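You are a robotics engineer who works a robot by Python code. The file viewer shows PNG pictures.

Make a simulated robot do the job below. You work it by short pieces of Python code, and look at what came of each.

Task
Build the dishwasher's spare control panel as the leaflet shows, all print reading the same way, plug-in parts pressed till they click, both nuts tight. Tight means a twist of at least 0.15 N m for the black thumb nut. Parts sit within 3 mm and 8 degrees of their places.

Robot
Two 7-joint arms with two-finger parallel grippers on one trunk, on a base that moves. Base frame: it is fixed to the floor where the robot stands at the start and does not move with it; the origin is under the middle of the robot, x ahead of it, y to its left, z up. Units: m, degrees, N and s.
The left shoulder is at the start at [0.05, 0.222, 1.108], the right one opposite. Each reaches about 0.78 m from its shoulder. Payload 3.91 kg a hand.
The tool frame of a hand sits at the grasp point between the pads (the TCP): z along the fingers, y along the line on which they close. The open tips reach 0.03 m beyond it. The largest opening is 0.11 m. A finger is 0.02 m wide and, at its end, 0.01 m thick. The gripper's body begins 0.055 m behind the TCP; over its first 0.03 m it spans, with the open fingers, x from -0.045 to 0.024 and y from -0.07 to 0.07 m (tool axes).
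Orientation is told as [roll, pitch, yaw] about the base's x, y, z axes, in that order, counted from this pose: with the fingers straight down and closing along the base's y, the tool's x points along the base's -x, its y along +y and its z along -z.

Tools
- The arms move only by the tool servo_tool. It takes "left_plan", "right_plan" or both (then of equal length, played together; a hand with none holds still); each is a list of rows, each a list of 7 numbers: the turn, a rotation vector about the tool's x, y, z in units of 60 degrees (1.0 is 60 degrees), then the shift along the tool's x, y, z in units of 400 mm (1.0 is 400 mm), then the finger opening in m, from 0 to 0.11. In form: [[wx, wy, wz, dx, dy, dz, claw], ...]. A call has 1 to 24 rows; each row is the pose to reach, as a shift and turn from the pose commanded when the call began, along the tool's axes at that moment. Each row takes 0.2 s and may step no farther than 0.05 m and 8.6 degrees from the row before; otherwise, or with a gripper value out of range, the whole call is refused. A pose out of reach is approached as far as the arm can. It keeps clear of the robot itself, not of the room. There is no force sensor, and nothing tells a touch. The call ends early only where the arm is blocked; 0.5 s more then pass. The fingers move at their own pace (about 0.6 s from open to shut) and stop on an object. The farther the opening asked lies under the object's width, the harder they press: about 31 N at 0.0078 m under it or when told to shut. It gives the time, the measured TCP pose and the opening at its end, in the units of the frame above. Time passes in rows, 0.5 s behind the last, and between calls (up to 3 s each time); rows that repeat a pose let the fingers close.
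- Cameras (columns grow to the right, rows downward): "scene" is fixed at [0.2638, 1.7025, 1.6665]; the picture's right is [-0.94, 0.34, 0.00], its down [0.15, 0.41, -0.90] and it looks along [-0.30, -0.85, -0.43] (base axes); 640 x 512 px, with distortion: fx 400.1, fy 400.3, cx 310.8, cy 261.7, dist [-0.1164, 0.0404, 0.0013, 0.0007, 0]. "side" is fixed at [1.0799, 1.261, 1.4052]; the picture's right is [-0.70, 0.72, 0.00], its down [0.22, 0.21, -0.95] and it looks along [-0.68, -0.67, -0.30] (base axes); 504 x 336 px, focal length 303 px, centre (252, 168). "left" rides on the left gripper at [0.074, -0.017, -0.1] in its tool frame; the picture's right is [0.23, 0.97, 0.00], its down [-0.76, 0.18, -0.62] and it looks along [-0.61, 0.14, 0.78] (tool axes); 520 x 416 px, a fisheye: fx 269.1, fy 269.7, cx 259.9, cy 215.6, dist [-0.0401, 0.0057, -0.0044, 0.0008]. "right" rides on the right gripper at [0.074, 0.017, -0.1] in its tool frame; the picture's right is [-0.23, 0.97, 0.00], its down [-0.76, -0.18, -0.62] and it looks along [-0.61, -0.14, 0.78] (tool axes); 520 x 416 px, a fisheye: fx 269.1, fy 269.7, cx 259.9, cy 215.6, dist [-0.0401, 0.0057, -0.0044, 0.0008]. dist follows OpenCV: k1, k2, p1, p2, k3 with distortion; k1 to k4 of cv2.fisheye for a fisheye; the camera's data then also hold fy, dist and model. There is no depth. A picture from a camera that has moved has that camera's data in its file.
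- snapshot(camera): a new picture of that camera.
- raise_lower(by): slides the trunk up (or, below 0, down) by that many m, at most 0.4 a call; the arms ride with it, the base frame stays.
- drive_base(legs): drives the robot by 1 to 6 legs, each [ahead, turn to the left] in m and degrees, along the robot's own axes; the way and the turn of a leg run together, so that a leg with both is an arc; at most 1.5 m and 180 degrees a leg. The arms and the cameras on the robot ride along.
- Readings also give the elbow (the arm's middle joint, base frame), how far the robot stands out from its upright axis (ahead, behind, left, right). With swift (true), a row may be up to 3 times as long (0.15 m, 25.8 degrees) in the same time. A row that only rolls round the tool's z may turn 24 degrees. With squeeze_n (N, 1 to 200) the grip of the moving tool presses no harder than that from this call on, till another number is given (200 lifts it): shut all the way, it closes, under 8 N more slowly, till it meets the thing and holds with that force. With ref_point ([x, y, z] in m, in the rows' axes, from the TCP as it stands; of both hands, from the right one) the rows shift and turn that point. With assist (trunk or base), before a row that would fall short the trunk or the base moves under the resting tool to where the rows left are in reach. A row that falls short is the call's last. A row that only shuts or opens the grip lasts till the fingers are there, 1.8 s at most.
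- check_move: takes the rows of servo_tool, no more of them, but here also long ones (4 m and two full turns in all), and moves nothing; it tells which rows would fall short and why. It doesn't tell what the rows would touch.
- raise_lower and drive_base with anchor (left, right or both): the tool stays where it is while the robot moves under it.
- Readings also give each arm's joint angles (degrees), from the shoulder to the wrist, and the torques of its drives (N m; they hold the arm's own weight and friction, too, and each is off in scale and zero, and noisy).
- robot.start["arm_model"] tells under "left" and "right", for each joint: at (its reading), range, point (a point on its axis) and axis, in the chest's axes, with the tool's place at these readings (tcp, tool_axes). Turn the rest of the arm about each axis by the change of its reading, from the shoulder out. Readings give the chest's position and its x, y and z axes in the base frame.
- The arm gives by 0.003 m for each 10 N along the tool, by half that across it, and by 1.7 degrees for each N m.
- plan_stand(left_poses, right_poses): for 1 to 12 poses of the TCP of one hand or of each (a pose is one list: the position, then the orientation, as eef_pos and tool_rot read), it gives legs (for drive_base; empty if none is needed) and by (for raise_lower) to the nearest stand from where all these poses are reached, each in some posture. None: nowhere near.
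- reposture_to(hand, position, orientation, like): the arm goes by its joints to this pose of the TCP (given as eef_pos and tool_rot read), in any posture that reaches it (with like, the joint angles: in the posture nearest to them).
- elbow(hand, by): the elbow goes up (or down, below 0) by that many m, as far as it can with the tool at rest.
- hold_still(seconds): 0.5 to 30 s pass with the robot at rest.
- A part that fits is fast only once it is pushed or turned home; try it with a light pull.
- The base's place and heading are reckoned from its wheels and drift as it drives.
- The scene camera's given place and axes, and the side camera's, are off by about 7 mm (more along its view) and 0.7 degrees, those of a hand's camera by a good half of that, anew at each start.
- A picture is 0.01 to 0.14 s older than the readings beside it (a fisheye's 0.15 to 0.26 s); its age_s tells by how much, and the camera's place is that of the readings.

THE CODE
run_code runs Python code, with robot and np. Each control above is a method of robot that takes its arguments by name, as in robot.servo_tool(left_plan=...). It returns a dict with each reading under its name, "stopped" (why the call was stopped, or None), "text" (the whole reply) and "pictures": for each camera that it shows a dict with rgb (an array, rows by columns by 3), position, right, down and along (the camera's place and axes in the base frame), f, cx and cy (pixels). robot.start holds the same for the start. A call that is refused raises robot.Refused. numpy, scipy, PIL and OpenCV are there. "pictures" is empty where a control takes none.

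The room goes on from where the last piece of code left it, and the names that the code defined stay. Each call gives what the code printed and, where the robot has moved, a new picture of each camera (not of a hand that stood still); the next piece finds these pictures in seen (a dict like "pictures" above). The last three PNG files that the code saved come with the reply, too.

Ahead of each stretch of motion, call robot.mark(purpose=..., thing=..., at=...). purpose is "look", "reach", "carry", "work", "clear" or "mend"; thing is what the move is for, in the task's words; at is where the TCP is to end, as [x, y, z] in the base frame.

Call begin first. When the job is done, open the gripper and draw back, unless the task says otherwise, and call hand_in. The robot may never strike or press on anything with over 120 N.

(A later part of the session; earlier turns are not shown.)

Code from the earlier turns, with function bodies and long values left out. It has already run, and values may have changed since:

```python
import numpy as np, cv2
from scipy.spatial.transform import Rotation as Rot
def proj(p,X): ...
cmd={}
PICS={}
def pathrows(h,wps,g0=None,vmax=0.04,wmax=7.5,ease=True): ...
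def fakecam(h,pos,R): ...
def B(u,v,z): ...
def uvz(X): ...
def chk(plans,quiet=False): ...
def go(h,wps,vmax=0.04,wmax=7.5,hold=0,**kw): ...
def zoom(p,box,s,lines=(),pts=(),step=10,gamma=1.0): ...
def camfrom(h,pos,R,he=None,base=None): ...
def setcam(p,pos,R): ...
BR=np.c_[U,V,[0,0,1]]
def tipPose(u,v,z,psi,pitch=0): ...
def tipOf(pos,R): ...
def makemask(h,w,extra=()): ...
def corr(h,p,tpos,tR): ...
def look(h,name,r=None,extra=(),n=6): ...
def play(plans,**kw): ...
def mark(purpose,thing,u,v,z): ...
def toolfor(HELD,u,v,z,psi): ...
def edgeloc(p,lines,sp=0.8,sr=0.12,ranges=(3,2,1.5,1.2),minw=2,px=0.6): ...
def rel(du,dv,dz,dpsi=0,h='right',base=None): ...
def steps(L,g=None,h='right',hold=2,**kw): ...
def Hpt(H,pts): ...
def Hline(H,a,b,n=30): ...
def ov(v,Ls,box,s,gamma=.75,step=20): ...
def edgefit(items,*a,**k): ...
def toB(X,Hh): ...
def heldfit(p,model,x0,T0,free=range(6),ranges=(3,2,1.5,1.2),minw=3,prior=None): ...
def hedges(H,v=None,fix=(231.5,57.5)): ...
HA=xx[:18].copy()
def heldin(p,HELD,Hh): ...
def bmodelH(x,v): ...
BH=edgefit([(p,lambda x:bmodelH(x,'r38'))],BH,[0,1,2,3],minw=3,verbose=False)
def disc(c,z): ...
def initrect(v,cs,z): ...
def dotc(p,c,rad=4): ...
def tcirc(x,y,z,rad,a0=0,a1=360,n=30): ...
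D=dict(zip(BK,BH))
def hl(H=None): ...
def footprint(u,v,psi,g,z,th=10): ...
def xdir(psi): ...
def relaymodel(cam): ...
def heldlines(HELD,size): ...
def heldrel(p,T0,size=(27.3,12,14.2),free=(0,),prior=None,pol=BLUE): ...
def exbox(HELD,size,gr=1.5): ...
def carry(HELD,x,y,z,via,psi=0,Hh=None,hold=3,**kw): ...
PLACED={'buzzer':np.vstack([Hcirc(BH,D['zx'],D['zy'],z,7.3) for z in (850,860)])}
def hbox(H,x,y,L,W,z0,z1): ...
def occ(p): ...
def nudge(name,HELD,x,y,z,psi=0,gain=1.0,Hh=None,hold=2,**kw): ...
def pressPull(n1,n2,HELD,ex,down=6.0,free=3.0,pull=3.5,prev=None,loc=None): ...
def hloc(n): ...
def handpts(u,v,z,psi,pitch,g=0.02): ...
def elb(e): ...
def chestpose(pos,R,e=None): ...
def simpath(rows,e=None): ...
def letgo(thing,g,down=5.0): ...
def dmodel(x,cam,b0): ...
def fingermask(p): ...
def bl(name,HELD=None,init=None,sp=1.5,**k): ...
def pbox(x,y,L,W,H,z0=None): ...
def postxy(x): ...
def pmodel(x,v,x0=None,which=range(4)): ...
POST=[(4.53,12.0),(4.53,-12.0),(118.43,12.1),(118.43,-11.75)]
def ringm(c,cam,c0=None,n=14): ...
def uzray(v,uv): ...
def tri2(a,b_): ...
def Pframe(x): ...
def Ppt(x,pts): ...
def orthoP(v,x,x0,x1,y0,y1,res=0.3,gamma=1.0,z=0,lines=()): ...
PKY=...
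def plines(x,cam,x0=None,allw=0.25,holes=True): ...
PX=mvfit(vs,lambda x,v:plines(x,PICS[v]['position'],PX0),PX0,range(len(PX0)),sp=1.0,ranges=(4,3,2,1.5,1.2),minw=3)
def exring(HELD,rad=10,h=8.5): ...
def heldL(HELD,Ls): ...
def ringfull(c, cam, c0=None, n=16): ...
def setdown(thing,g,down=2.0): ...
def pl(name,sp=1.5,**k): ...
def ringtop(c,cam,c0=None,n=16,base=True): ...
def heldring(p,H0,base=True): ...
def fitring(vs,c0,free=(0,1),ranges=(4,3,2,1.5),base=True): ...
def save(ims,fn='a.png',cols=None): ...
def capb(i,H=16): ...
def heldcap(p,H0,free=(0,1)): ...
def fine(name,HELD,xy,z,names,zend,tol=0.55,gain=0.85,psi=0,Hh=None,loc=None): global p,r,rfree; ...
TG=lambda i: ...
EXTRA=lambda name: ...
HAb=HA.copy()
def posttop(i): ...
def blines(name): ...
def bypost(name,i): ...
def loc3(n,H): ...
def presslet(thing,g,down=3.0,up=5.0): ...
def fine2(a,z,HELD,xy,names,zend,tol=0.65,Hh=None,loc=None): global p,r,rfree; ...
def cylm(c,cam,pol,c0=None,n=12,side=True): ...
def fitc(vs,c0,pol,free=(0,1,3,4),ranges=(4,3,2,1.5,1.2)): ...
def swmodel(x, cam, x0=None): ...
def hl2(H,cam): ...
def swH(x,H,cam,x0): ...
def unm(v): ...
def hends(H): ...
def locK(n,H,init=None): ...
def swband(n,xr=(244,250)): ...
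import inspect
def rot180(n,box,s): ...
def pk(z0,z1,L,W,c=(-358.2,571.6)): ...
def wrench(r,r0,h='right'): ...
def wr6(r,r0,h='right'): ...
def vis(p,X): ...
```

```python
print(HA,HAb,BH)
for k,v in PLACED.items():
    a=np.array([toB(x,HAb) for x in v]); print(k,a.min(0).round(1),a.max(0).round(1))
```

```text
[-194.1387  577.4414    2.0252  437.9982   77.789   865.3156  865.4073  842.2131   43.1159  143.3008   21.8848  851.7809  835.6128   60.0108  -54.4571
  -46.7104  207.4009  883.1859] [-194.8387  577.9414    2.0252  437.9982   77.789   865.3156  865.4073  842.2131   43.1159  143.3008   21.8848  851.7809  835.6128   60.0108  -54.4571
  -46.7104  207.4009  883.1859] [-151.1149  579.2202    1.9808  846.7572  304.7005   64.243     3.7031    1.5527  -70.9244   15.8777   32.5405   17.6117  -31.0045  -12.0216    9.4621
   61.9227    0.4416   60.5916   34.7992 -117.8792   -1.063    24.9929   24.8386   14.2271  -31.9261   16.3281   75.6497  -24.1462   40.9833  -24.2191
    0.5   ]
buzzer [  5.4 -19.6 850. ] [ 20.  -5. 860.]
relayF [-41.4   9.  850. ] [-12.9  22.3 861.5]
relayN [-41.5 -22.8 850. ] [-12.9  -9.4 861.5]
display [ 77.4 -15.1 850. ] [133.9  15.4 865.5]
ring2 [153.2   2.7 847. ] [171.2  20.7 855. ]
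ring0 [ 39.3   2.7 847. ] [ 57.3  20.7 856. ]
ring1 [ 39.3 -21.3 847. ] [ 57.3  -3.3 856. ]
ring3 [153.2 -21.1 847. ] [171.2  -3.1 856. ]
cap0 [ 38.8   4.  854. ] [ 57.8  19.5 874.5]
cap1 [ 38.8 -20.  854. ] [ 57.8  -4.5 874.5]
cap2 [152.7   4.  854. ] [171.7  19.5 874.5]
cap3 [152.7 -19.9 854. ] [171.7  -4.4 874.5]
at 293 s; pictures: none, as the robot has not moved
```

```python
PX[PKY.index('l0')]=-138.0
def plall(x):
    d=dict(zip(PKY,x)); out=[]
    Rs=[(0,0,d['L'],d['W']),((d['l0']+d['l1'])/2,0,d['l1']-d['l0'],2*d['ly']),((d['s0']+d['s1'])/2,0,d['s1']-d['s0'],2*d['sy'])]+[(d[q],s*d['qy'],d['qL'],d['qW']) for q in('q1','q2') for s in(1,-1)]
    for cx,cy,L,W in Rs:
        c=np.array([(-1,-1),(1,-1),(1,1),(-1,1),(-1,-1)])*[L/2,W/2]+[cx,cy]
        pts=np.vstack([np.linspace(a,b_,max(2,int(np.linalg.norm(a-b_)/5))) for a,b_ in zip(c[:-1],c[1:])])
        out.append(Ppt(x,np.c_[pts,np.zeros(len(pts))]))
    a=np.linspace(0,2*np.pi,25)
    for cx,rr in((d['rx'],d['rr']),(d['hx'],d['hr']),(-d['hx'],d['hr'])): out.append(Ppt(x,np.c_[cx+rr*np.cos(a),rr*np.sin(a),0*a]))
    return out
def simview(pos,R,Ls,w,bg='r140',s=1.7):
    q=camfrom('right',pos,R); m=makemask('right',w); im=np.dstack([m//2+40]*3).astype(np.uint8); q['rgb']=im
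    out=[]
    for L in Ls:
        d=(L-q['position'])@q['along']/np.linalg.norm(L-q['position'],axis=1)
        if (d>0.25).sum()>1: out.append(proj(q,L[d>0.25]))
    return zoom(q,(0,0,520,416),s,out,step=100)
xs_=PX.copy(); xs_[:6]=[HAb[0],HAb[1],890,HAb[2],0,0]
ims=[]
for (gx,gy,ps,w) in((46.1,0,2.03,0.056),(0,28.4,92.03,0.026)):
    c=uvz(Ppt(xs_,(gx,gy,-5))[0])*1e3
    ims.append(simview(*tipPose(*c,ps),plall(xs_),w))
save(ims,'a.png')
```

```text
at 293 s; pictures: a.png
```

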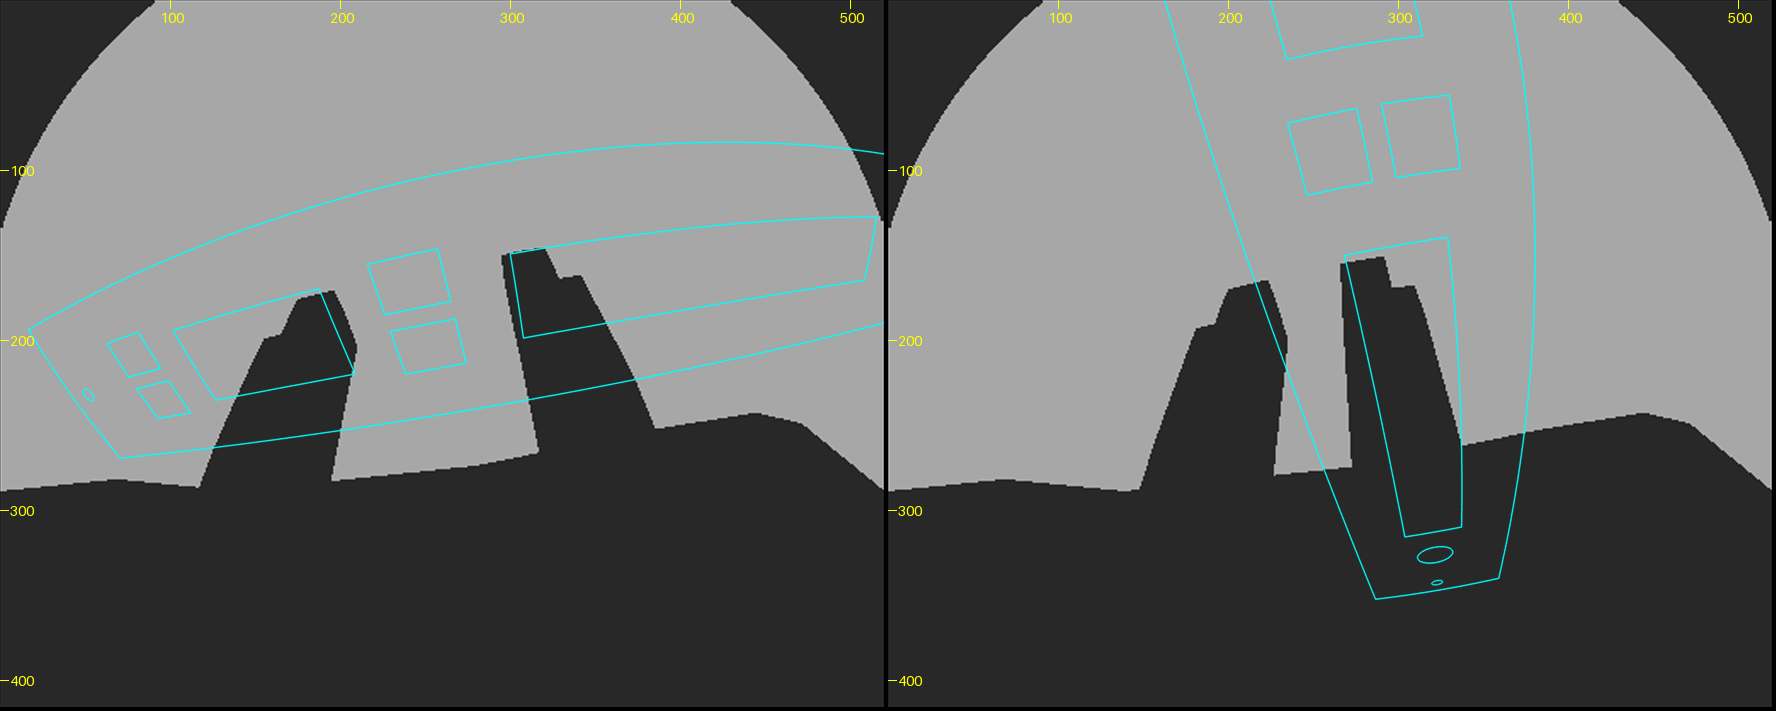

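```python
GX=(17.6+74.57)/2
cP=uvz(Ppt(PX,(GX,0,0))[0])*1e3; print(cP)
def ptip(dz,x=PX,dx=0): return uvz(Ppt(x,(GX+dx,0,dz))[0])*1e3
t0=tipOf(*cmd['right'])
wps=[(*tipPose(t0[0]+2,t0[1],890,92,-33),0.031),(*tipPose(-320,575,925,85,-27),0.036),(*tipPose(0,585,930,45,-10),0.05),(*tipPose(330,578,900,4,-6.6),0.065),(*tipPose(*ptip(16),0.26,-6.62),0.065)]
rows=pathrows('right',wps,g0=0.031,vmax=0.045)
print(len(rows),chk({'right':rows}))
for (q,err,el,wr),rw_ in zip(simpath(rows),rows): print(tipOf(*rw_[:2]).round(0),q.round(0),np.round(err,3),el.round(0),wr.round(0))
```

```text
[385.1354 578.8675 834.2198]
19 True
[-362.  572.  879.] [ 68. -14. -90.  42.  83. -47. -21.] 0.005 [  25.  492. 1127.] [-243.  576. 1062.]
[-337.  574.  911.] [ 74.  -8. -92.  56.  79. -52.  -6.] 0.007 [  50.  518. 1149.] [-230.  570. 1101.]
[-297.  576.  925.] [ 77.  -1. -93.  68.  76. -57.   8.] 0.005 [  82.  538. 1163.] [-203.  564. 1122.]
[-251.  578.  926.] [ 78.   7. -94.  79.  73. -60.  18.] 0.004 [ 119.  553. 1169.] [-166.  561. 1126.]
[-205.  579.  927.] [ 79.  14. -95.  89.  71. -62.  27.] 0.003 [ 155.  561. 1174.] [-130.  558. 1130.]
[-159.  581.  927.] [ 80.  21. -96.  97.  70. -65.  34.] 0.002 [ 190.  565. 1179.] [ -95.  557. 1134.]
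[-114.  582.  928.] [ 80.  28. -96. 103.  70. -68.  39.] 0.002 [ 225.  565. 1184.] [ -60.  556. 1138.]
[-68. 583. 929.] [ 81.  34. -97. 109.  70. -71.  44.] 0.001 [ 260.  560. 1189.] [ -25.  556. 1141.]
[-22. 585. 930.] [ 82.  41. -97. 114.  71. -73.  47.] 0.001 [ 294.  551. 1194.] [  10.  557. 1144.]
[ 24. 585. 928.] [ 81.  49. -98. 118.  70. -73.  49.] 0.001 [ 331.  536. 1197.] [  49.  557. 1143.]
[ 69. 584. 924.] [ 81.  57. -99. 122.  69. -73.  51.] 0.001 [ 369.  513. 1200.] [  90.  556. 1139.]
[113. 583. 920.] [  80.   66. -100.  125.   69.  -71.   51.] 0.001 [ 403.  485. 1204.] [ 131.  555. 1135.]
[158. 582. 916.] [  79.   74. -100.  126.   69.  -70.   49.] 0.001 [ 432.  454. 1209.] [ 173.  554. 1131.]
[203. 581. 912.] [  79.   82. -101.  126.   69.  -68.   47.] 0.001 [ 455.  421. 1216.] [ 214.  553. 1127.]
[248. 580. 907.] [  78.   89. -102.  125.   71.  -65.   45.] 0.001 [ 471.  388. 1222.] [ 256.  553. 1124.]
[293. 579. 903.] [  78.   95. -102.  122.   72.  -63.   41.] 0.001 [ 482.  360. 1229.] [ 297.  553. 1120.]
[335. 578. 895.] [  77.   99. -103.  118.   74.  -60.   38.] 0.001 [ 488.  339. 1233.] [ 337.  553. 1112.]
[369. 577. 865.] [  74.   99. -107.  112.   75.  -53.   35.] 0.002 [ 488.  337. 1234.] [ 369.  552. 1082.]
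[385. 577. 850.] [  73.   99. -109.  108.   76.  -50.   33.] 0.001 [ 487.  339. 1233.] [ 385.  552. 1067.]
at 293 s; pictures: scene, side
```

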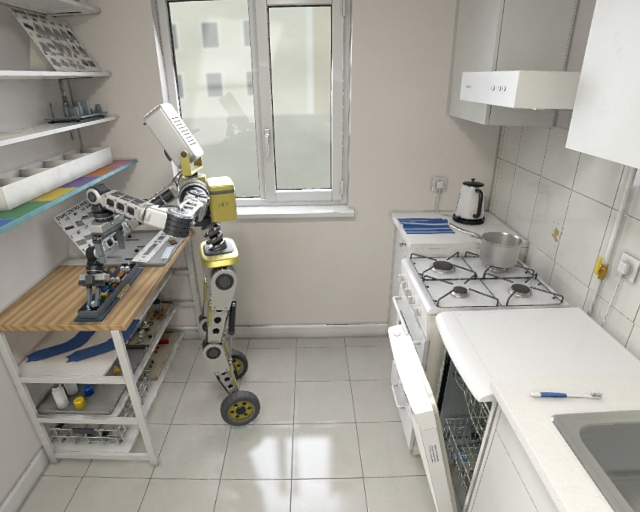

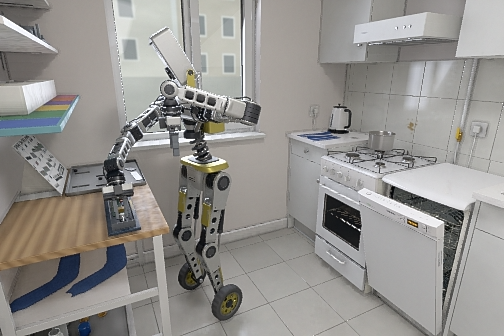

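```python
mark('clear','switch',t0[0]+2,t0[1],890)
steps([(0,0,0)],g=0.031,hold=0,squeeze_n=200)
rows=pathrows('right',wps,vmax=0.045)
play({'right':rows[:2]})
mark('reach','front plate',*ptip(-5))
r=play({'right':rows[2:]+[rows[-1]]*2})
p=look('right','r141',r); pl('r141',ranges=(5,3,2,1.5,1.2))
save([ov('r141',plall(PX),(0,40,520,300),3.4,step=50)],'a.png')
```

```text
right t 293.5 err uvz [-1.8  1.3  0.7] w 0.0309 q [65.8, -17.4, -89.1, 34.5, 84.7, -45.0, -26.5] tq [13.98, -3.0, 2.83, 1.41, 0.14, 0.49, -0.05]
right t 294.6 err uvz [-2.2 -0.2  2.5] w 0.0338 q [75.2, -8.6, -94.1, 54.5, 82.2, -50.9, -6.1] tq [14.84, -2.4, 4.68, 0.12, 0.06, 0.44, -0.05]
right t 298.7 err uvz [0.  1.8 3.7] w 0.065 q [80.7, 99.4, -114.7, 108.2, 76.1, -51.9, 31.8] tq [4.51, 2.07, 4.62, 0.19, -0.15, 0.02, 0.04]
r141 read tip [385.29 579.15 853.8 ] [ 0.18 -6.31  0.41] cmd tip [385.13 577.02 850.11] w 0.065
fit [ 0.01 -0.02 -0.39 -0.06  0.03 -0.05] n 257 / 328 rms 0.13
  tip [385.34 579.16 853.4 ] [ 0.11 -6.29  0.37]
at 299 s; pictures: scene, right, side, a.png
```

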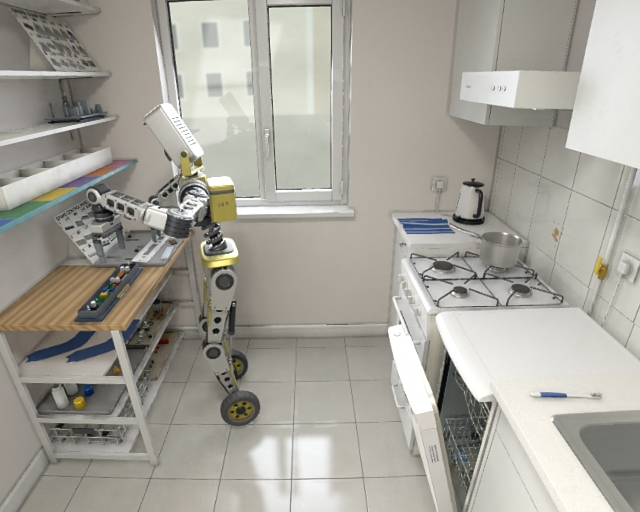

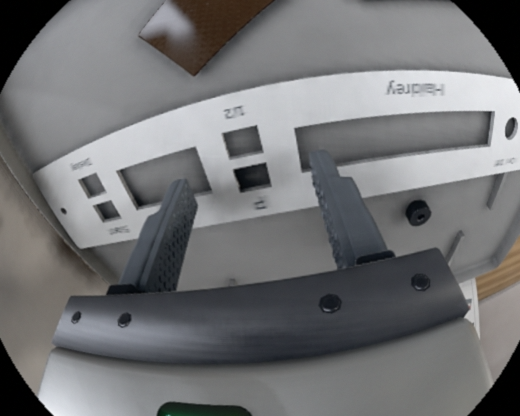

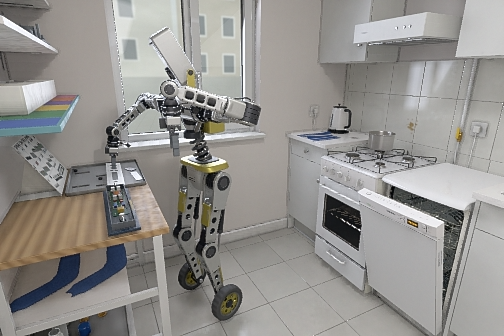

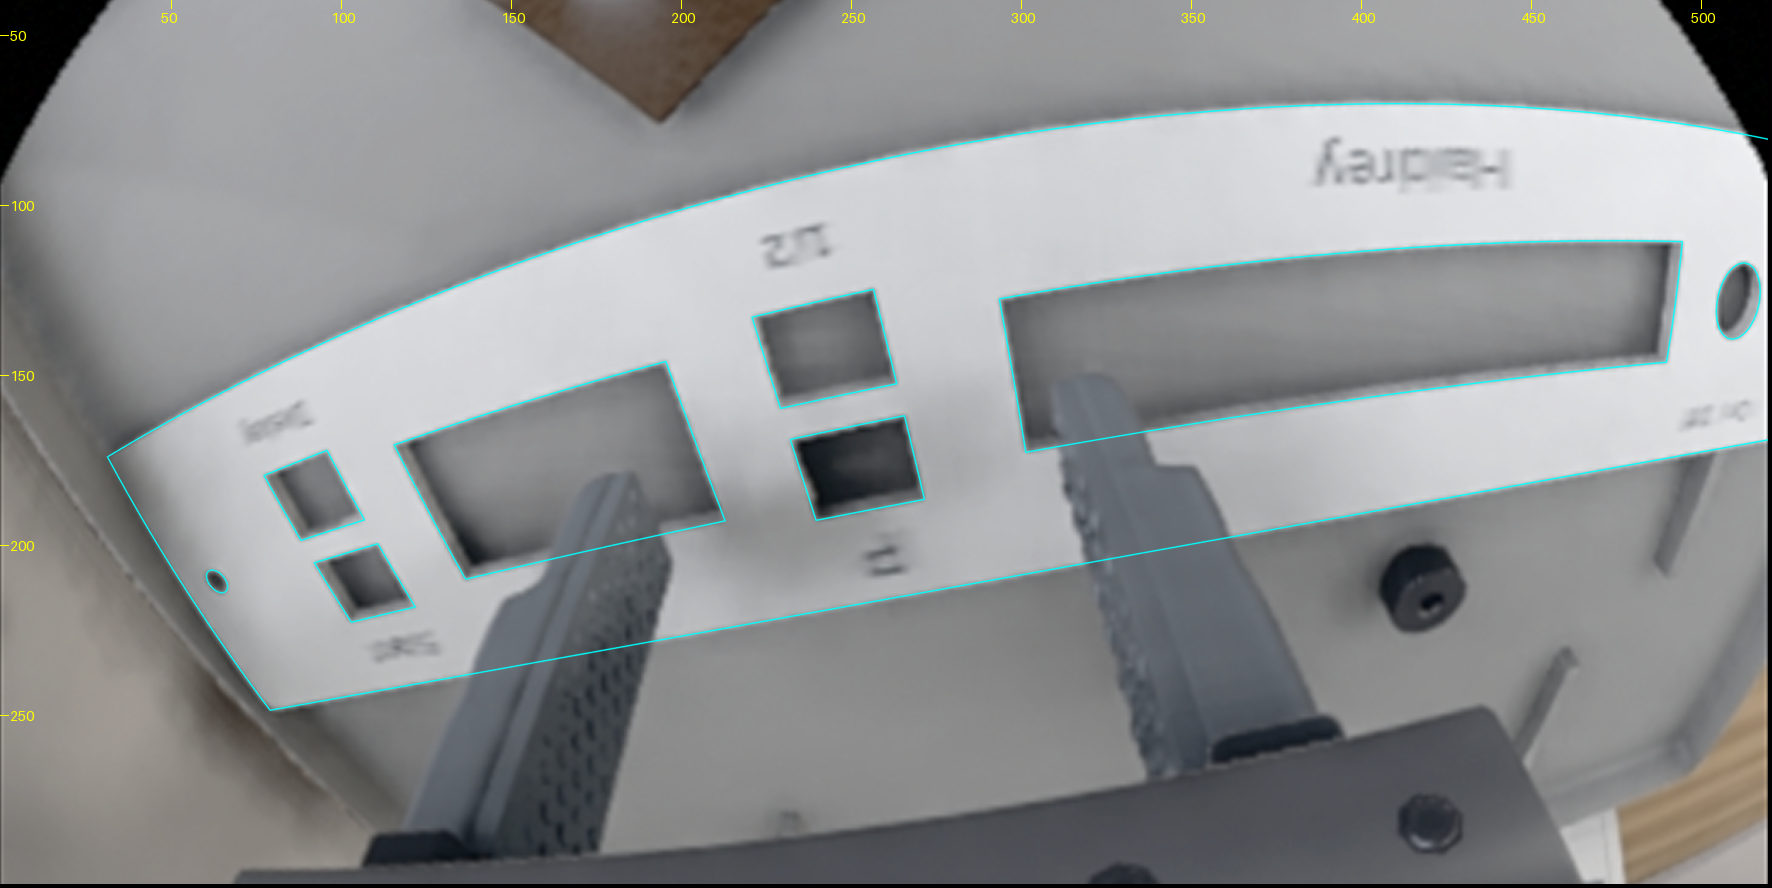

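```python
pos,R=corr('right',p,*tipPose(*ptip(-5.0,dx=-0.3),0.26,-6.62))
r=go('right',[(pos,R,0.065)],vmax=0.012,hold=2)
p=look('right','r142',r); pl('r142',ranges=(4,3,2,1.5,1.2))
def inplate(p,x=None):
    x=PX if x is None else x; o,Rp=Pframe(x); pos,R=p['pose']
    Rr_=Rp.T@BR.T@R@(BR.T@tipPose(0,0,0,0)[1]).T
    return ((tipOf(pos,R)-o)@Rp).round(2),Rot.from_matrix(Rr_).as_euler('xyz',degrees=True).round(2)
print(inplate(p))
```

```text
right t 300.0 err uvz [-2.3  0.4  1.8] w 0.065 q [78.1, 96.1, -117.7, 105.8, 74.1, -45.9, 34.6] tq [4.15, 2.39, 4.14, -0.16, -0.08, 0.07, -0.02]
r142 read tip [383.03 577.8  827.05] [ 0.16 -6.87  0.38] cmd tip [384.63 577.3  825.96] w 0.065
fit [ 1.1  -0.54  1.02 -0.06  0.04 -0.01] n 159 / 232 rms 0.12
  tip [383.2  579.01 828.07] [ 0.09 -6.86  0.38]
(array([44.15, -0.56, -6.12]), array([0.23, 0.14, 0.11]))
at 300 s; pictures: scene, right, side
```

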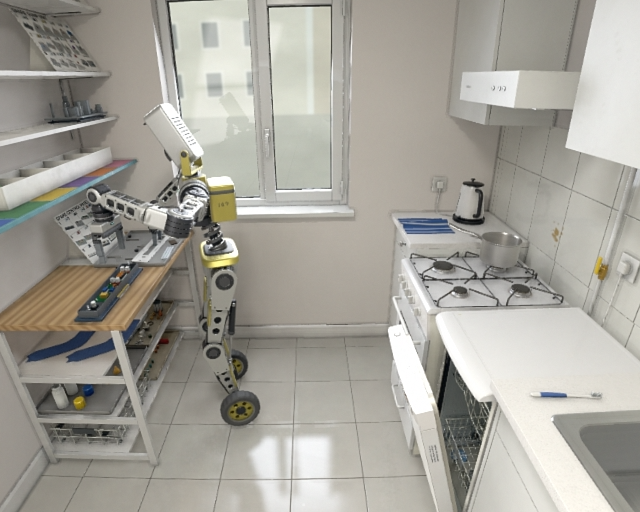

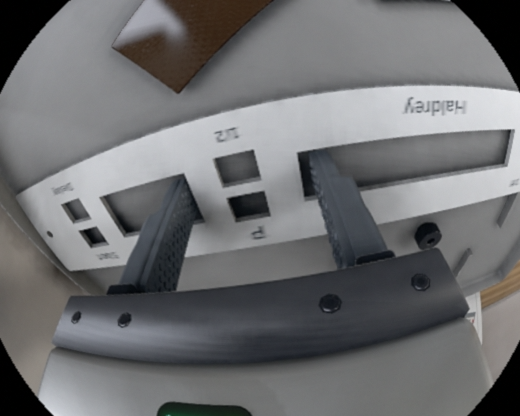

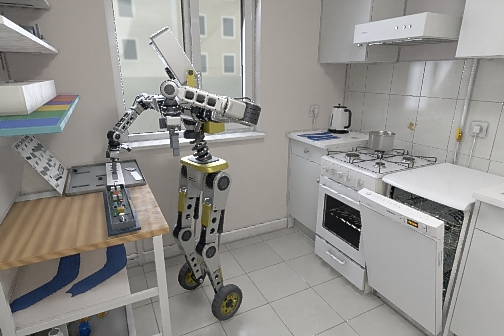

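```python
pos,R=rel(1.7,0,1.8)
r=play({'right':[(pos,R,0.065),(pos,R,0.065),(pos,R,0.0),(pos,R,0.0)]})
p=look('right','r143',r); pl('r143',ranges=(4,3,2,1.5,1.2)); print(inplate(p))
```

```text
right t 301.6 err uvz [-0.5 -0.   2. ] w 0.0561 q [78.0, 96.6, -117.2, 105.9, 73.9, -46.5, 34.5] tq [4.15, 1.75, 4.28, -0.27, -0.11, 0.14, 0.0]
r143 read tip [385.53 577.85 829.48] [-0.27 -6.91  0.33] cmd tip [386.33 577.3  827.76] w 0.0561
fit [ 1.38 -0.08  0.37 -0.04  0.01 -0.03] n 153 / 232 rms 0.11
  tip [385.15 579.18 829.85] [-0.32 -6.92  0.31]
(array([46.1 , -0.19, -4.37]), array([ 0.29, -0.28,  0.04]))
at 302 s; pictures: scene, right, side
```

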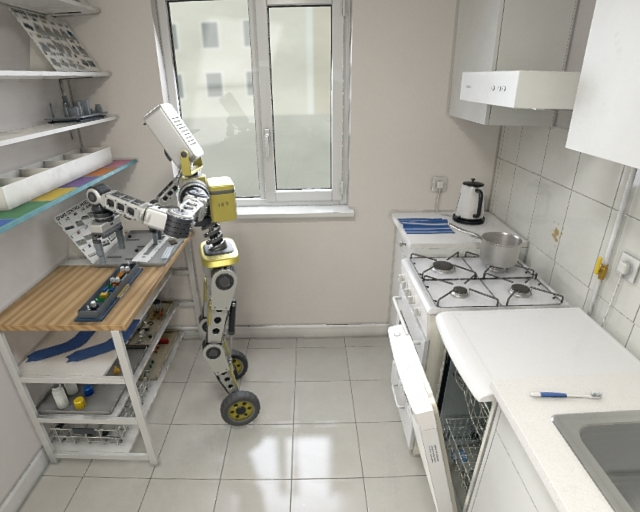

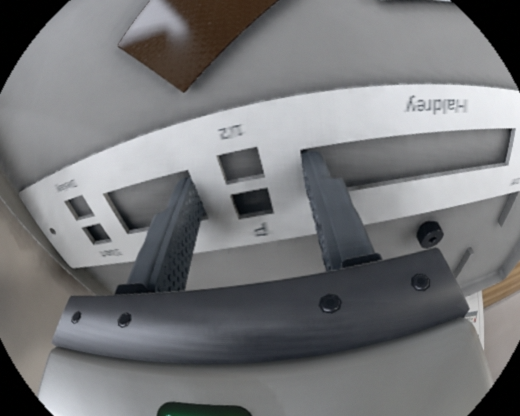

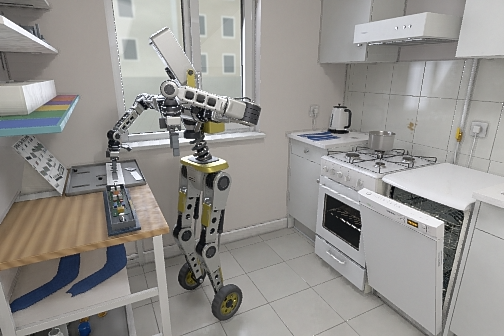

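```python
o,Rp=Pframe(PX); pos,R=p['pose']
HP=(R.T@(BR@o/1e3-pos),R.T@BR@Rp)
def xof(p,HP):
    pos,R=p['pose']; o=uvz(pos+R@HP[0])*1e3; M=BR.T@R@HP[1]; e=Rot.from_matrix(M).as_euler('ZYX',degrees=True)
    x=PX.copy(); x[:6]=[*o,e[0],e[2],e[1]]; return x
def heldplate(name,HP0,ranges=(4,3,2,1.5,1.2),outer=True):
    p=PICS[name]; x0=PX.copy(); x0[:6]=0
    H_,Ls=heldfit(p,lambda cam:plines(x0,cam),None,HP0,ranges=ranges,minw=3)
    return H_
mark('carry','front plate',*(uvz(Hpt(HAb,(GX,0,864))[0])*1e3))
t0=tipOf(*cmd['right'])
r=go('right',[(*tipPose(t0[0]-2,t0[1],t0[2]+14,0.2,-6),0.0),(*tipPose(t0[0]-22,t0[1],t0[2]+42,0.8,0),0.0)],vmax=0.014,hold=2)
p=look('right','r144',r); HP1=heldplate('r144',HP); print(xof(p,HP1)[:6].round(2))
save([ov('r144',plall(xof(p,HP1)),(0,40,520,300),3.4,step=50)],'a.png')
```

```text
right t 303.1 err uvz [-1.   0.4  3.7] w 0.0561 q [80.9, 95.9, -109.7, 107.8, 81.9, -62.4, 31.5] tq [4.52, 1.27, 4.6, -0.23, 0.0, 0.12, -0.01]
r144 read tip [363.4  578.24 873.28] [0.25 0.22 0.73] cmd tip [364.33 577.3  869.76] w 0.0561
fit [-0.02 -0.13  0.21 -0.11  0.03  0.02] n 153 / 232 rms 0.12
[317.33 577.8  878.29   0.7   -0.63   0.55]
at 303 s; pictures: scene, right, side, a.png
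```

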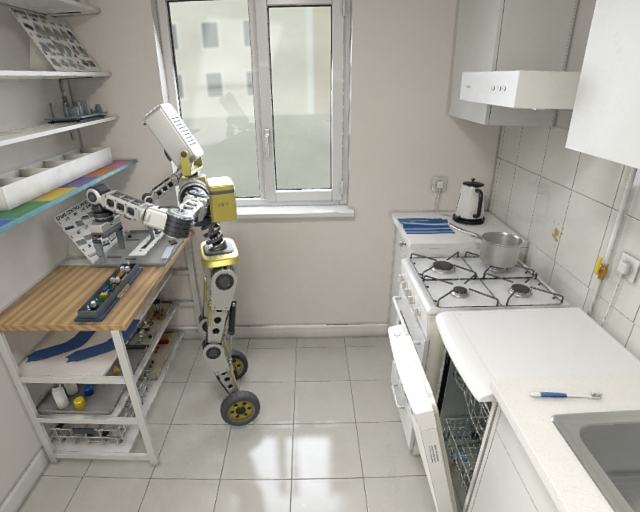

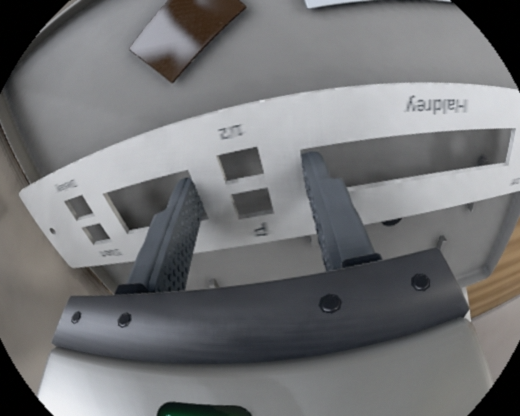

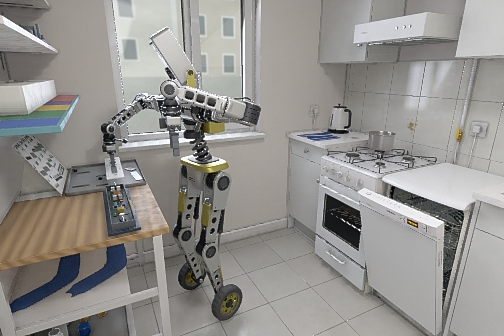

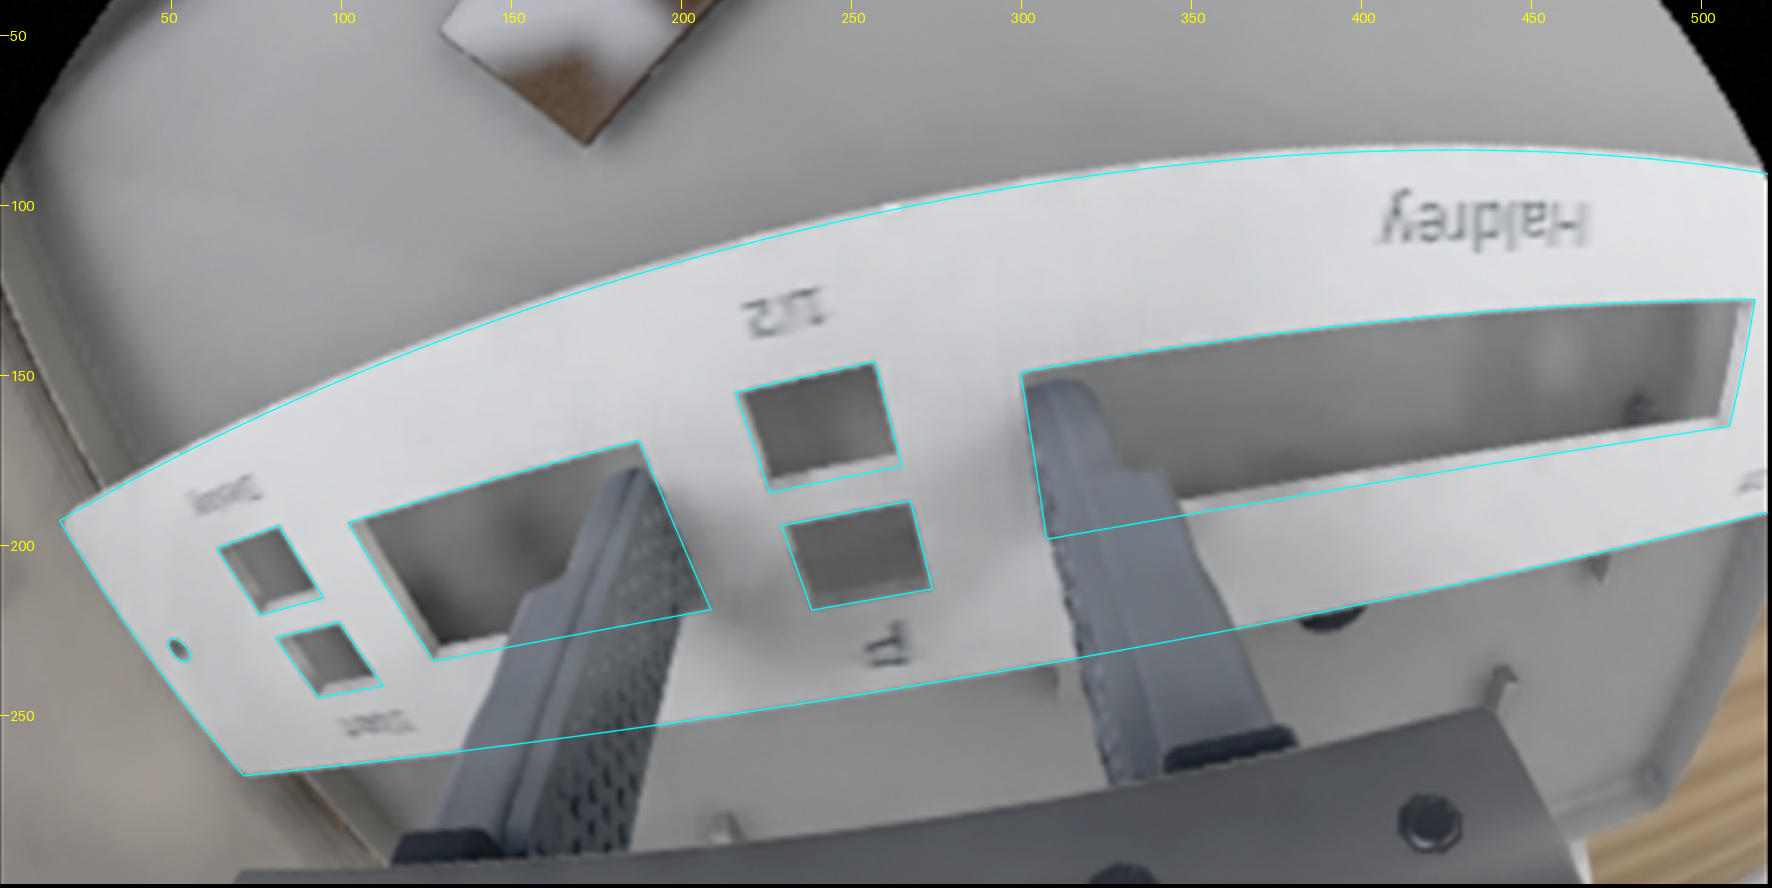

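```python
pe,Re=toolfor(HP1,HAb[0]+1.5,HAb[1]-1.7,894.5,HAb[2])
te=tipOf(pe,Re); print(te)
wps=[(*tipPose(335,577,900,1.0,0),0.0),(*tipPose(200,577,908,1.5,0),0.0),(pe+B(.03,0,.014),Re,0.0),(pe+B(0.002,0,.007),Re,0.0),(pe,Re,0.0)]
rows=pathrows('right',wps,vmax=0.028); rows+=[rows[-1]]*3
print(len(rows),chk({'right':rows}))
r=play({'right':rows})
p=look('right','r145',r); HP2=heldplate('r145',HP1); print(xof(p,HP2)[:6].round(2))
save([ov('r145',plall(xof(p,HP2))+hl(HAb),(0,20,520,300),3.4,step=50)],'a.png')
```

```text
[-147.2423  577.8012  889.9432]
23 True
right t 307.8 err uvz [0.  0.2 3.2] w 0.0561 q [80.9, 9.1, -101.5, 78.8, 83.2, -75.8, 88.2] tq [15.53, -0.83, 5.46, 0.13, -0.03, 0.06, 0.02]
r145 read tip [-147.9   578.46  893.41] [-0.21 -0.22  2.02] cmd tip [-147.24  577.8   889.94] w 0.0561
fit [-0.01  0.01 -0.01 -0.02  0.    0.01] n 153 / 232 rms 0.12
[-194.01  576.94  898.03    2.     -0.21    0.09]
at 308 s; pictures: scene, right, side, a.png
```

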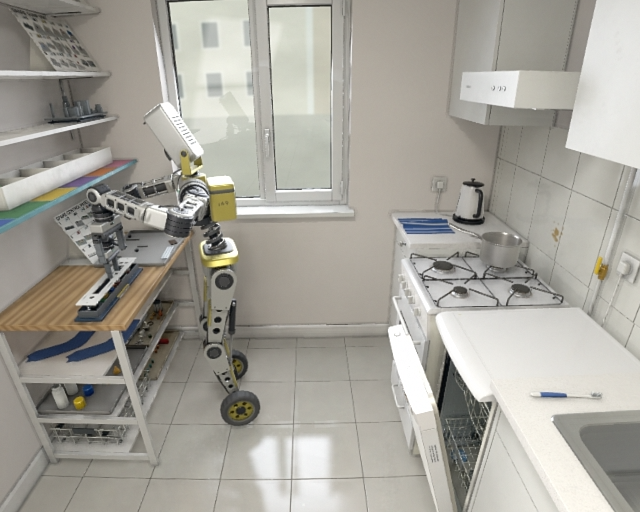

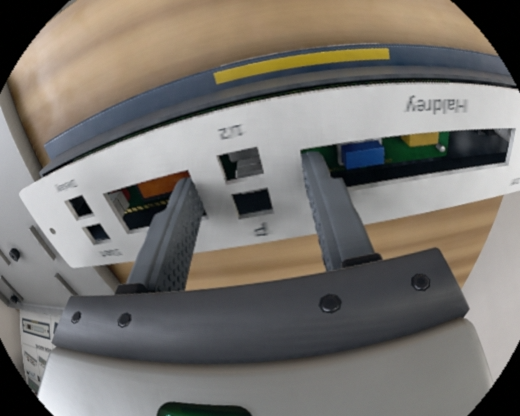

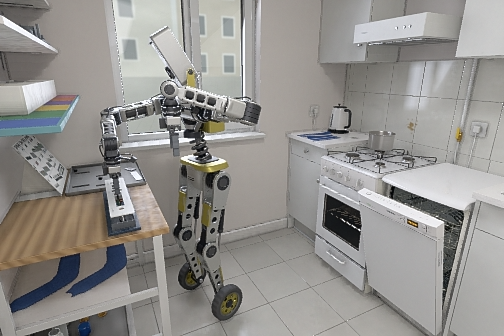

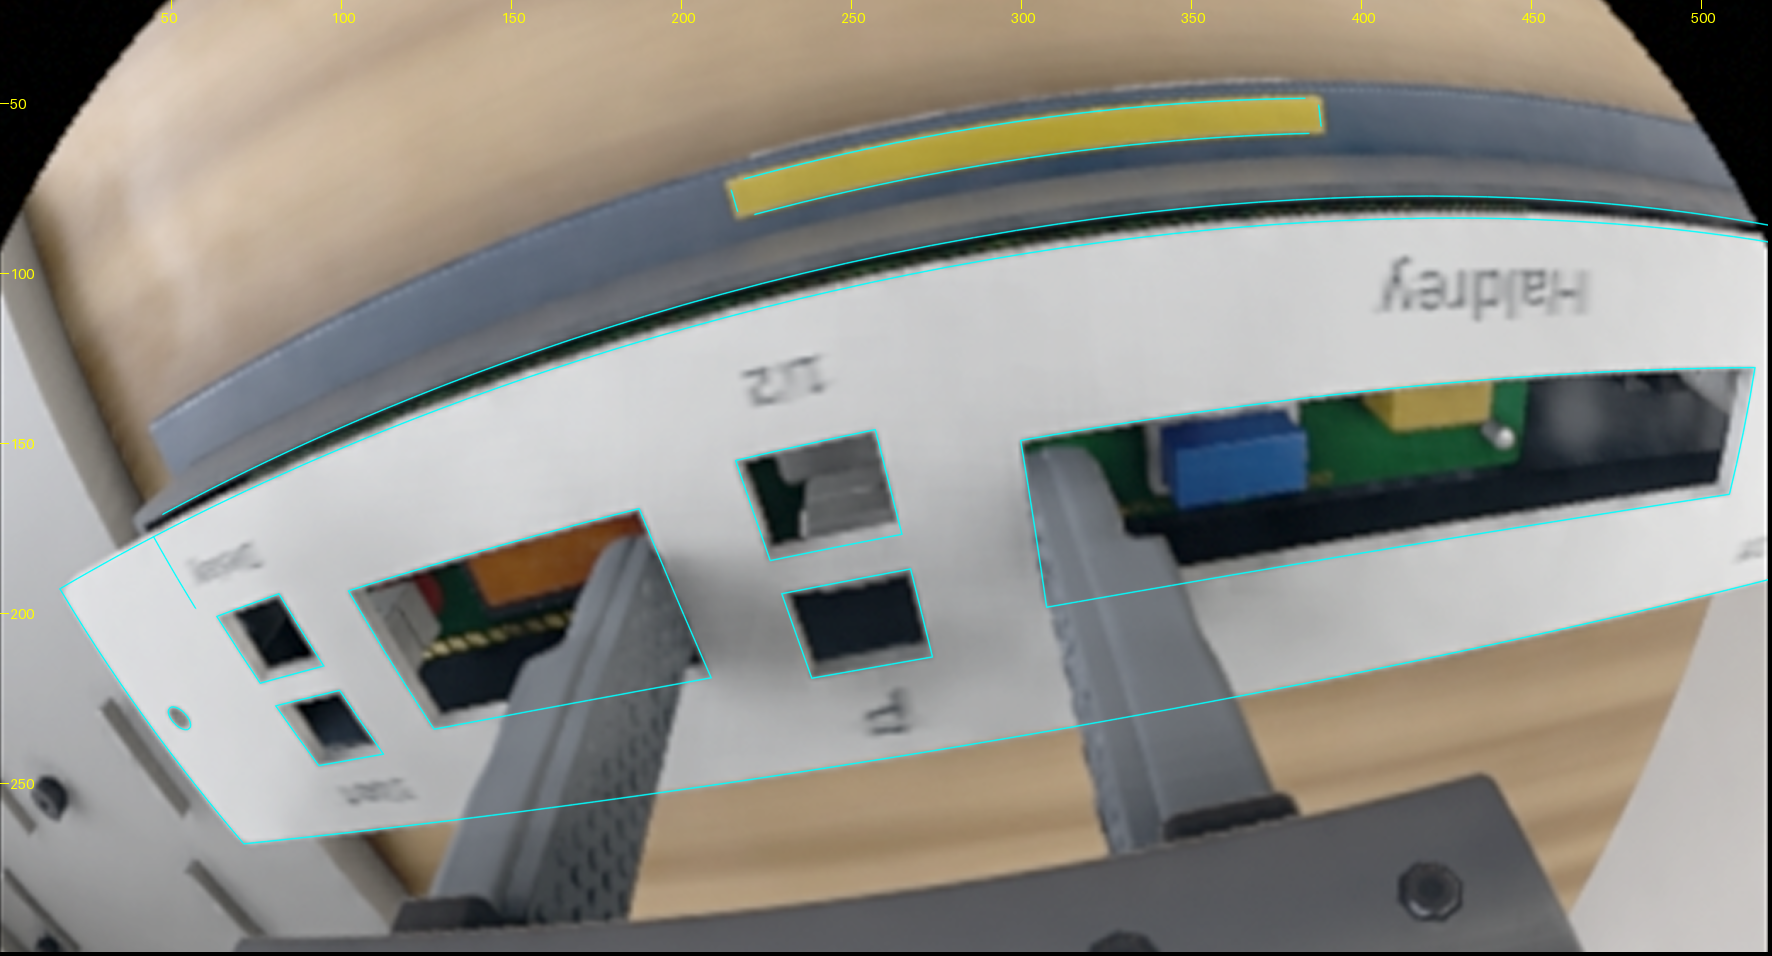

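```python
# jig near silhouette, calibrated on earlier well-localised pictures
WOODB=np.array([1.,0.3,-1.]); 
def jig(x): 
    H=HAb.copy(); L=Hline(H,(-225,x[0]-225*x[1]/1e3,x[2]),(225,x[0]+225*x[1]/1e3,x[2]),70); return [(L,WOODB)]
for sg in (1,-1):
    WOODB=sg*np.array([1.,0.3,-1.])
    for ns in (['r90','r91','r92'],['r101','r102','r103'],['r85','r114','r115']):
        try: xj=edgefit([(PICS[n],jig) for n in ns],np.array([-57.5,0,825.]),[0,1],ranges=(5,3,2,1.5),minw=3)
        except Exception as e: print('fail',e)
```

```text
fit [-57.73  -1.19 825.  ] n 163 / 210 rms 0.14
fit [-57.25  -1.12 825.  ] n 177 / 210 rms 0.32
fit [-56.78  -3.96 825.  ] n 126 / 210 rms 0.23
fit [-54.39  -1.44 825.  ] n 73 / 210 rms 0.13
fit [-52.7   -0.41 825.  ] n 67 / 210 rms 0.17
fit [-52.74  -5.19 825.  ] n 88 / 210 rms 0.21
at 308 s; pictures: none, as the robot has not moved
```

```python
WOODB=np.array([1.,0.3,-1.])
def maskplate(p,HP,gr=1):
    x0=PX.copy(); x0[:6]=0; t=camfrom('right',np.zeros(3),np.eye(3),base=p)
    p['mask']=makemask('right',p['w'])
    for z in (0,-3.3):
        x0[2]=z; L=plall(x0)[0]@BR@HP[1].T+HP[0]; m=np.zeros((416,520),np.uint8)
        cv2.fillPoly(m,[proj(t,L).round().astype(np.int32)],255)
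        if gr: m=cv2.dilate(m,np.ones((2*gr+1,2*gr+1),np.uint8))
        p['mask'][m>0]=0
def locP(name,HP,rim=True,jg=True,yj=-57.6,verbose=True):
    p=PICS[name]; maskplate(p,HP); L=hl(HAb)
    L=(L[:1] if rim else [])+L[3:]+(jig([yj,0,825.]) if jg else [])
    edgeloc(p,L,sp=1.5,minw=3,ranges=(3,2,1.5,1.2))
    o,e=heldin(p,HP,HAb); print('  plate in housing',o.round(2),e.round(3))
    pos,R=p['pose']; 
    for sx in(-207.2,207.2): print('   hole',(toB(pos+R@(HP[0]+HP[1]@np.array([sx,0,0])/1e3),HAb)-[sx,0,0]).round(2))
    return o,e
for kw in (dict(rim=True,jg=False),dict(rim=False,jg=True),dict()):
    setcam(p,*p['read']); locP('r145',HP2,**kw)
pl_=look('left','l6',r)
save([zoom('l6',(0,0,520,416),3,step=50)],'a.png')
```

```text
fit [ 0.56 -0.   -1.38 -0.02  0.    0.04] n 110 / 120 rms 0.12
  tip [-148.09  578.99  892.03] [-0.23 -0.22  2.06]
  plate in housing [  0.63  -0.52 896.64] [-0.206  0.073  0.019]
   hole [  0.63  -0.59 896.9 ]
   hole [  0.63  -0.45 896.38]
fit [ 0.53  0.02 -1.29 -0.01  0.03  0.07] n 120 / 130 rms 0.19
  tip [-148.1   578.93  892.12] [-0.23 -0.19  2.09]
  plate in housing [  0.62  -0.6  896.73] [-0.24   0.073  0.044]
   hole [  0.62  -0.76 897.  ]
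   hole [  0.62  -0.44 896.47]
fit [ 0.57 -0.02 -1.24  0.01  0.06  0.06] n 170 / 190 rms 0.18
  tip [-148.08  578.97  892.17] [-0.22 -0.16  2.08]
  plate in housing [  0.64  -0.55 896.79] [-0.272  0.081  0.036]
   hole [  0.64  -0.68 897.08]
   hole [  0.64  -0.42 896.5 ]
l6 read tip [-472.3   370.91 1129.29] [-0.02  0.17 -6.45] cmd tip [-471.37  371.34 1128.08] w 0.1101
at 308 s; pictures: a.png
```

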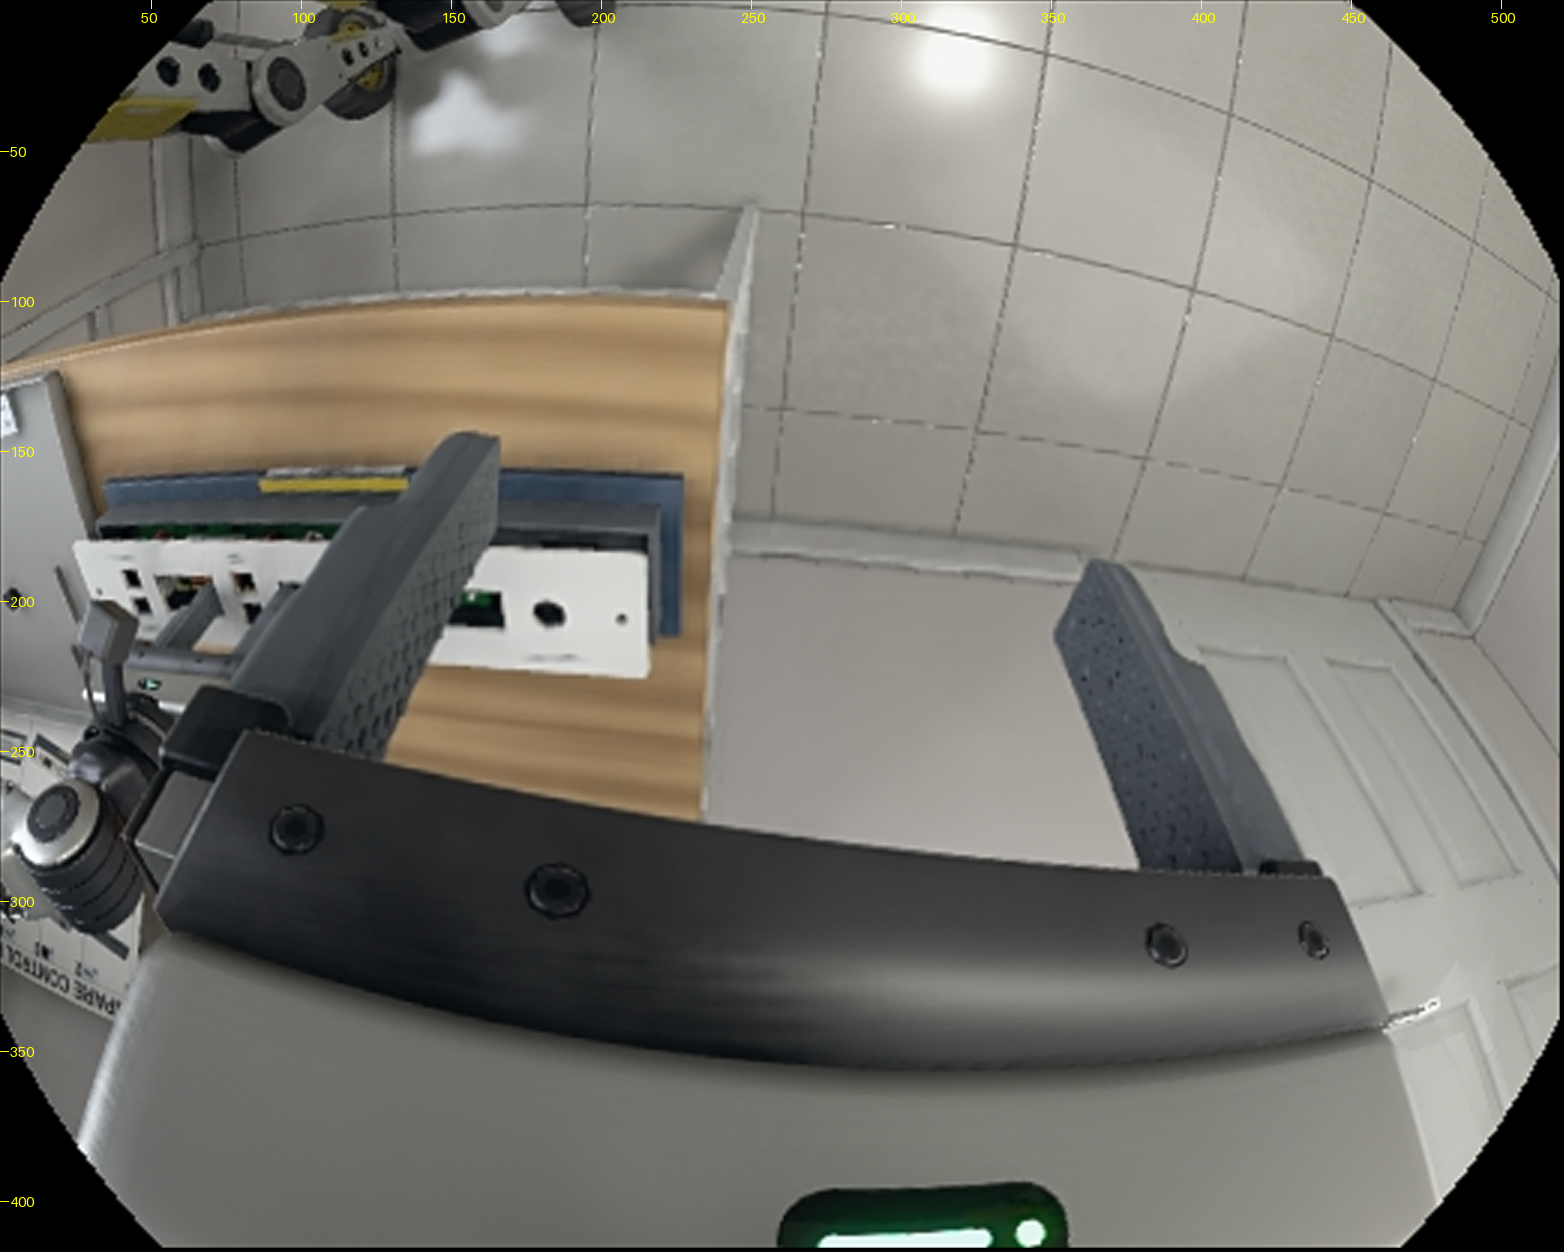

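```python
r=nudge('r145',HP2,0,0,890.3,Hh=HAb,hold=3)
p=look('right','r146',r); HP3=heldplate('r146',HP2); locP('r146',HP3);
```

```text
right t 308.9 err uvz [-1.3  0.4  2.6] w 0.0561 q [80.3, 8.7, -101.7, 78.1, 82.8, -75.4, 88.0] tq [15.46, -0.2, 5.47, 0.12, -0.01, 0.05, 0.01]
r146 read tip [-148.53  578.34  886.68] [-0.2  -0.24  2.01] cmd tip [-147.89  578.32  883.52] w 0.0561
fit [-0.01 -0.04  0.04 -0.01  0.01  0.01] n 153 / 232 rms 0.12
fit [0.71 0.59 0.42 0.04 0.14 0.09] n 169 / 190 rms 0.19
  tip [-149.32  578.73  887.1 ] [-0.21 -0.09  2.1 ]
  plate in housing [ -0.61  -0.79 891.76] [-0.348  0.099  0.063]
   hole [ -0.61  -1.02 892.12]
   hole [ -0.61  -0.57 891.4 ]
at 309 s; pictures: scene, right, side
```

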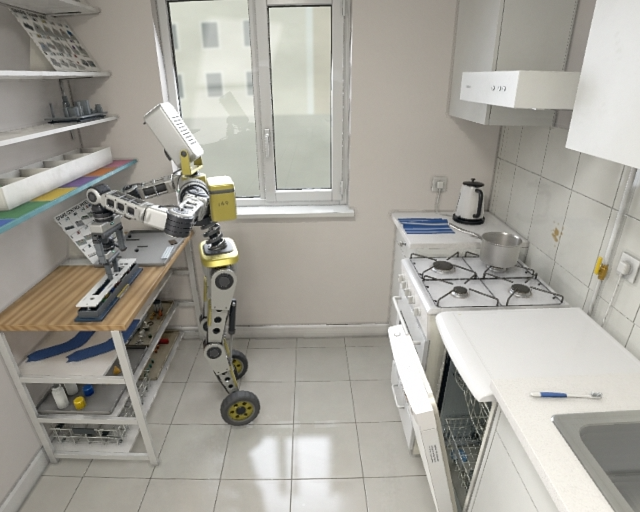

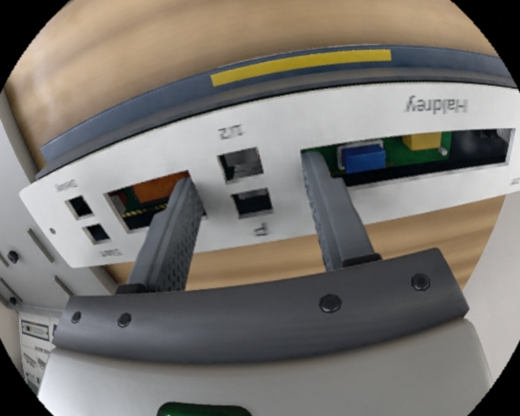

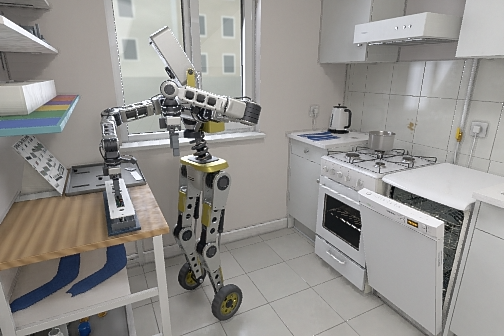

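```python
r=steps([(0.5,1.1,-1.0,-0.03),(0.5,1.1,-2.2,-0.03)],hold=2)
p=look('right','r147',r); HP3=heldplate('r147',HP3); locP('r147',HP3,rim=False);
save([zoom('r147',(20,190,120,270),8)],'a.png')
```

```text
right t 309.9 err uvz [-1.4  0.2  2.8] w 0.0561 q [80.1, 8.6, -101.9, 77.5, 82.5, -75.2, 87.7] tq [15.38, -1.18, 5.59, -0.27, 0.05, 0.01, -0.03]
r147 read tip [-148.01  580.37  884.03] [-0.38 -0.47  1.95] cmd tip [-147.39  579.42  881.32] w 0.0561
fit [ 0.01  0.03 -0.04  0.02 -0.01 -0.01] n 153 / 232 rms 0.11
fit [ 0.77  1.11 -0.69  0.01  0.03  0.11] n 118 / 130 rms 0.19
  tip [-149.32  580.69  883.35] [-0.38 -0.43  2.06]
  plate in housing [ -0.55   1.2  887.83] [ 0.019 -0.079  0.014]
   hole [ -0.55   1.15 887.54]
   hole [ -0.55   1.26 888.12]
at 310 s; pictures: scene, right, side, a.png
```

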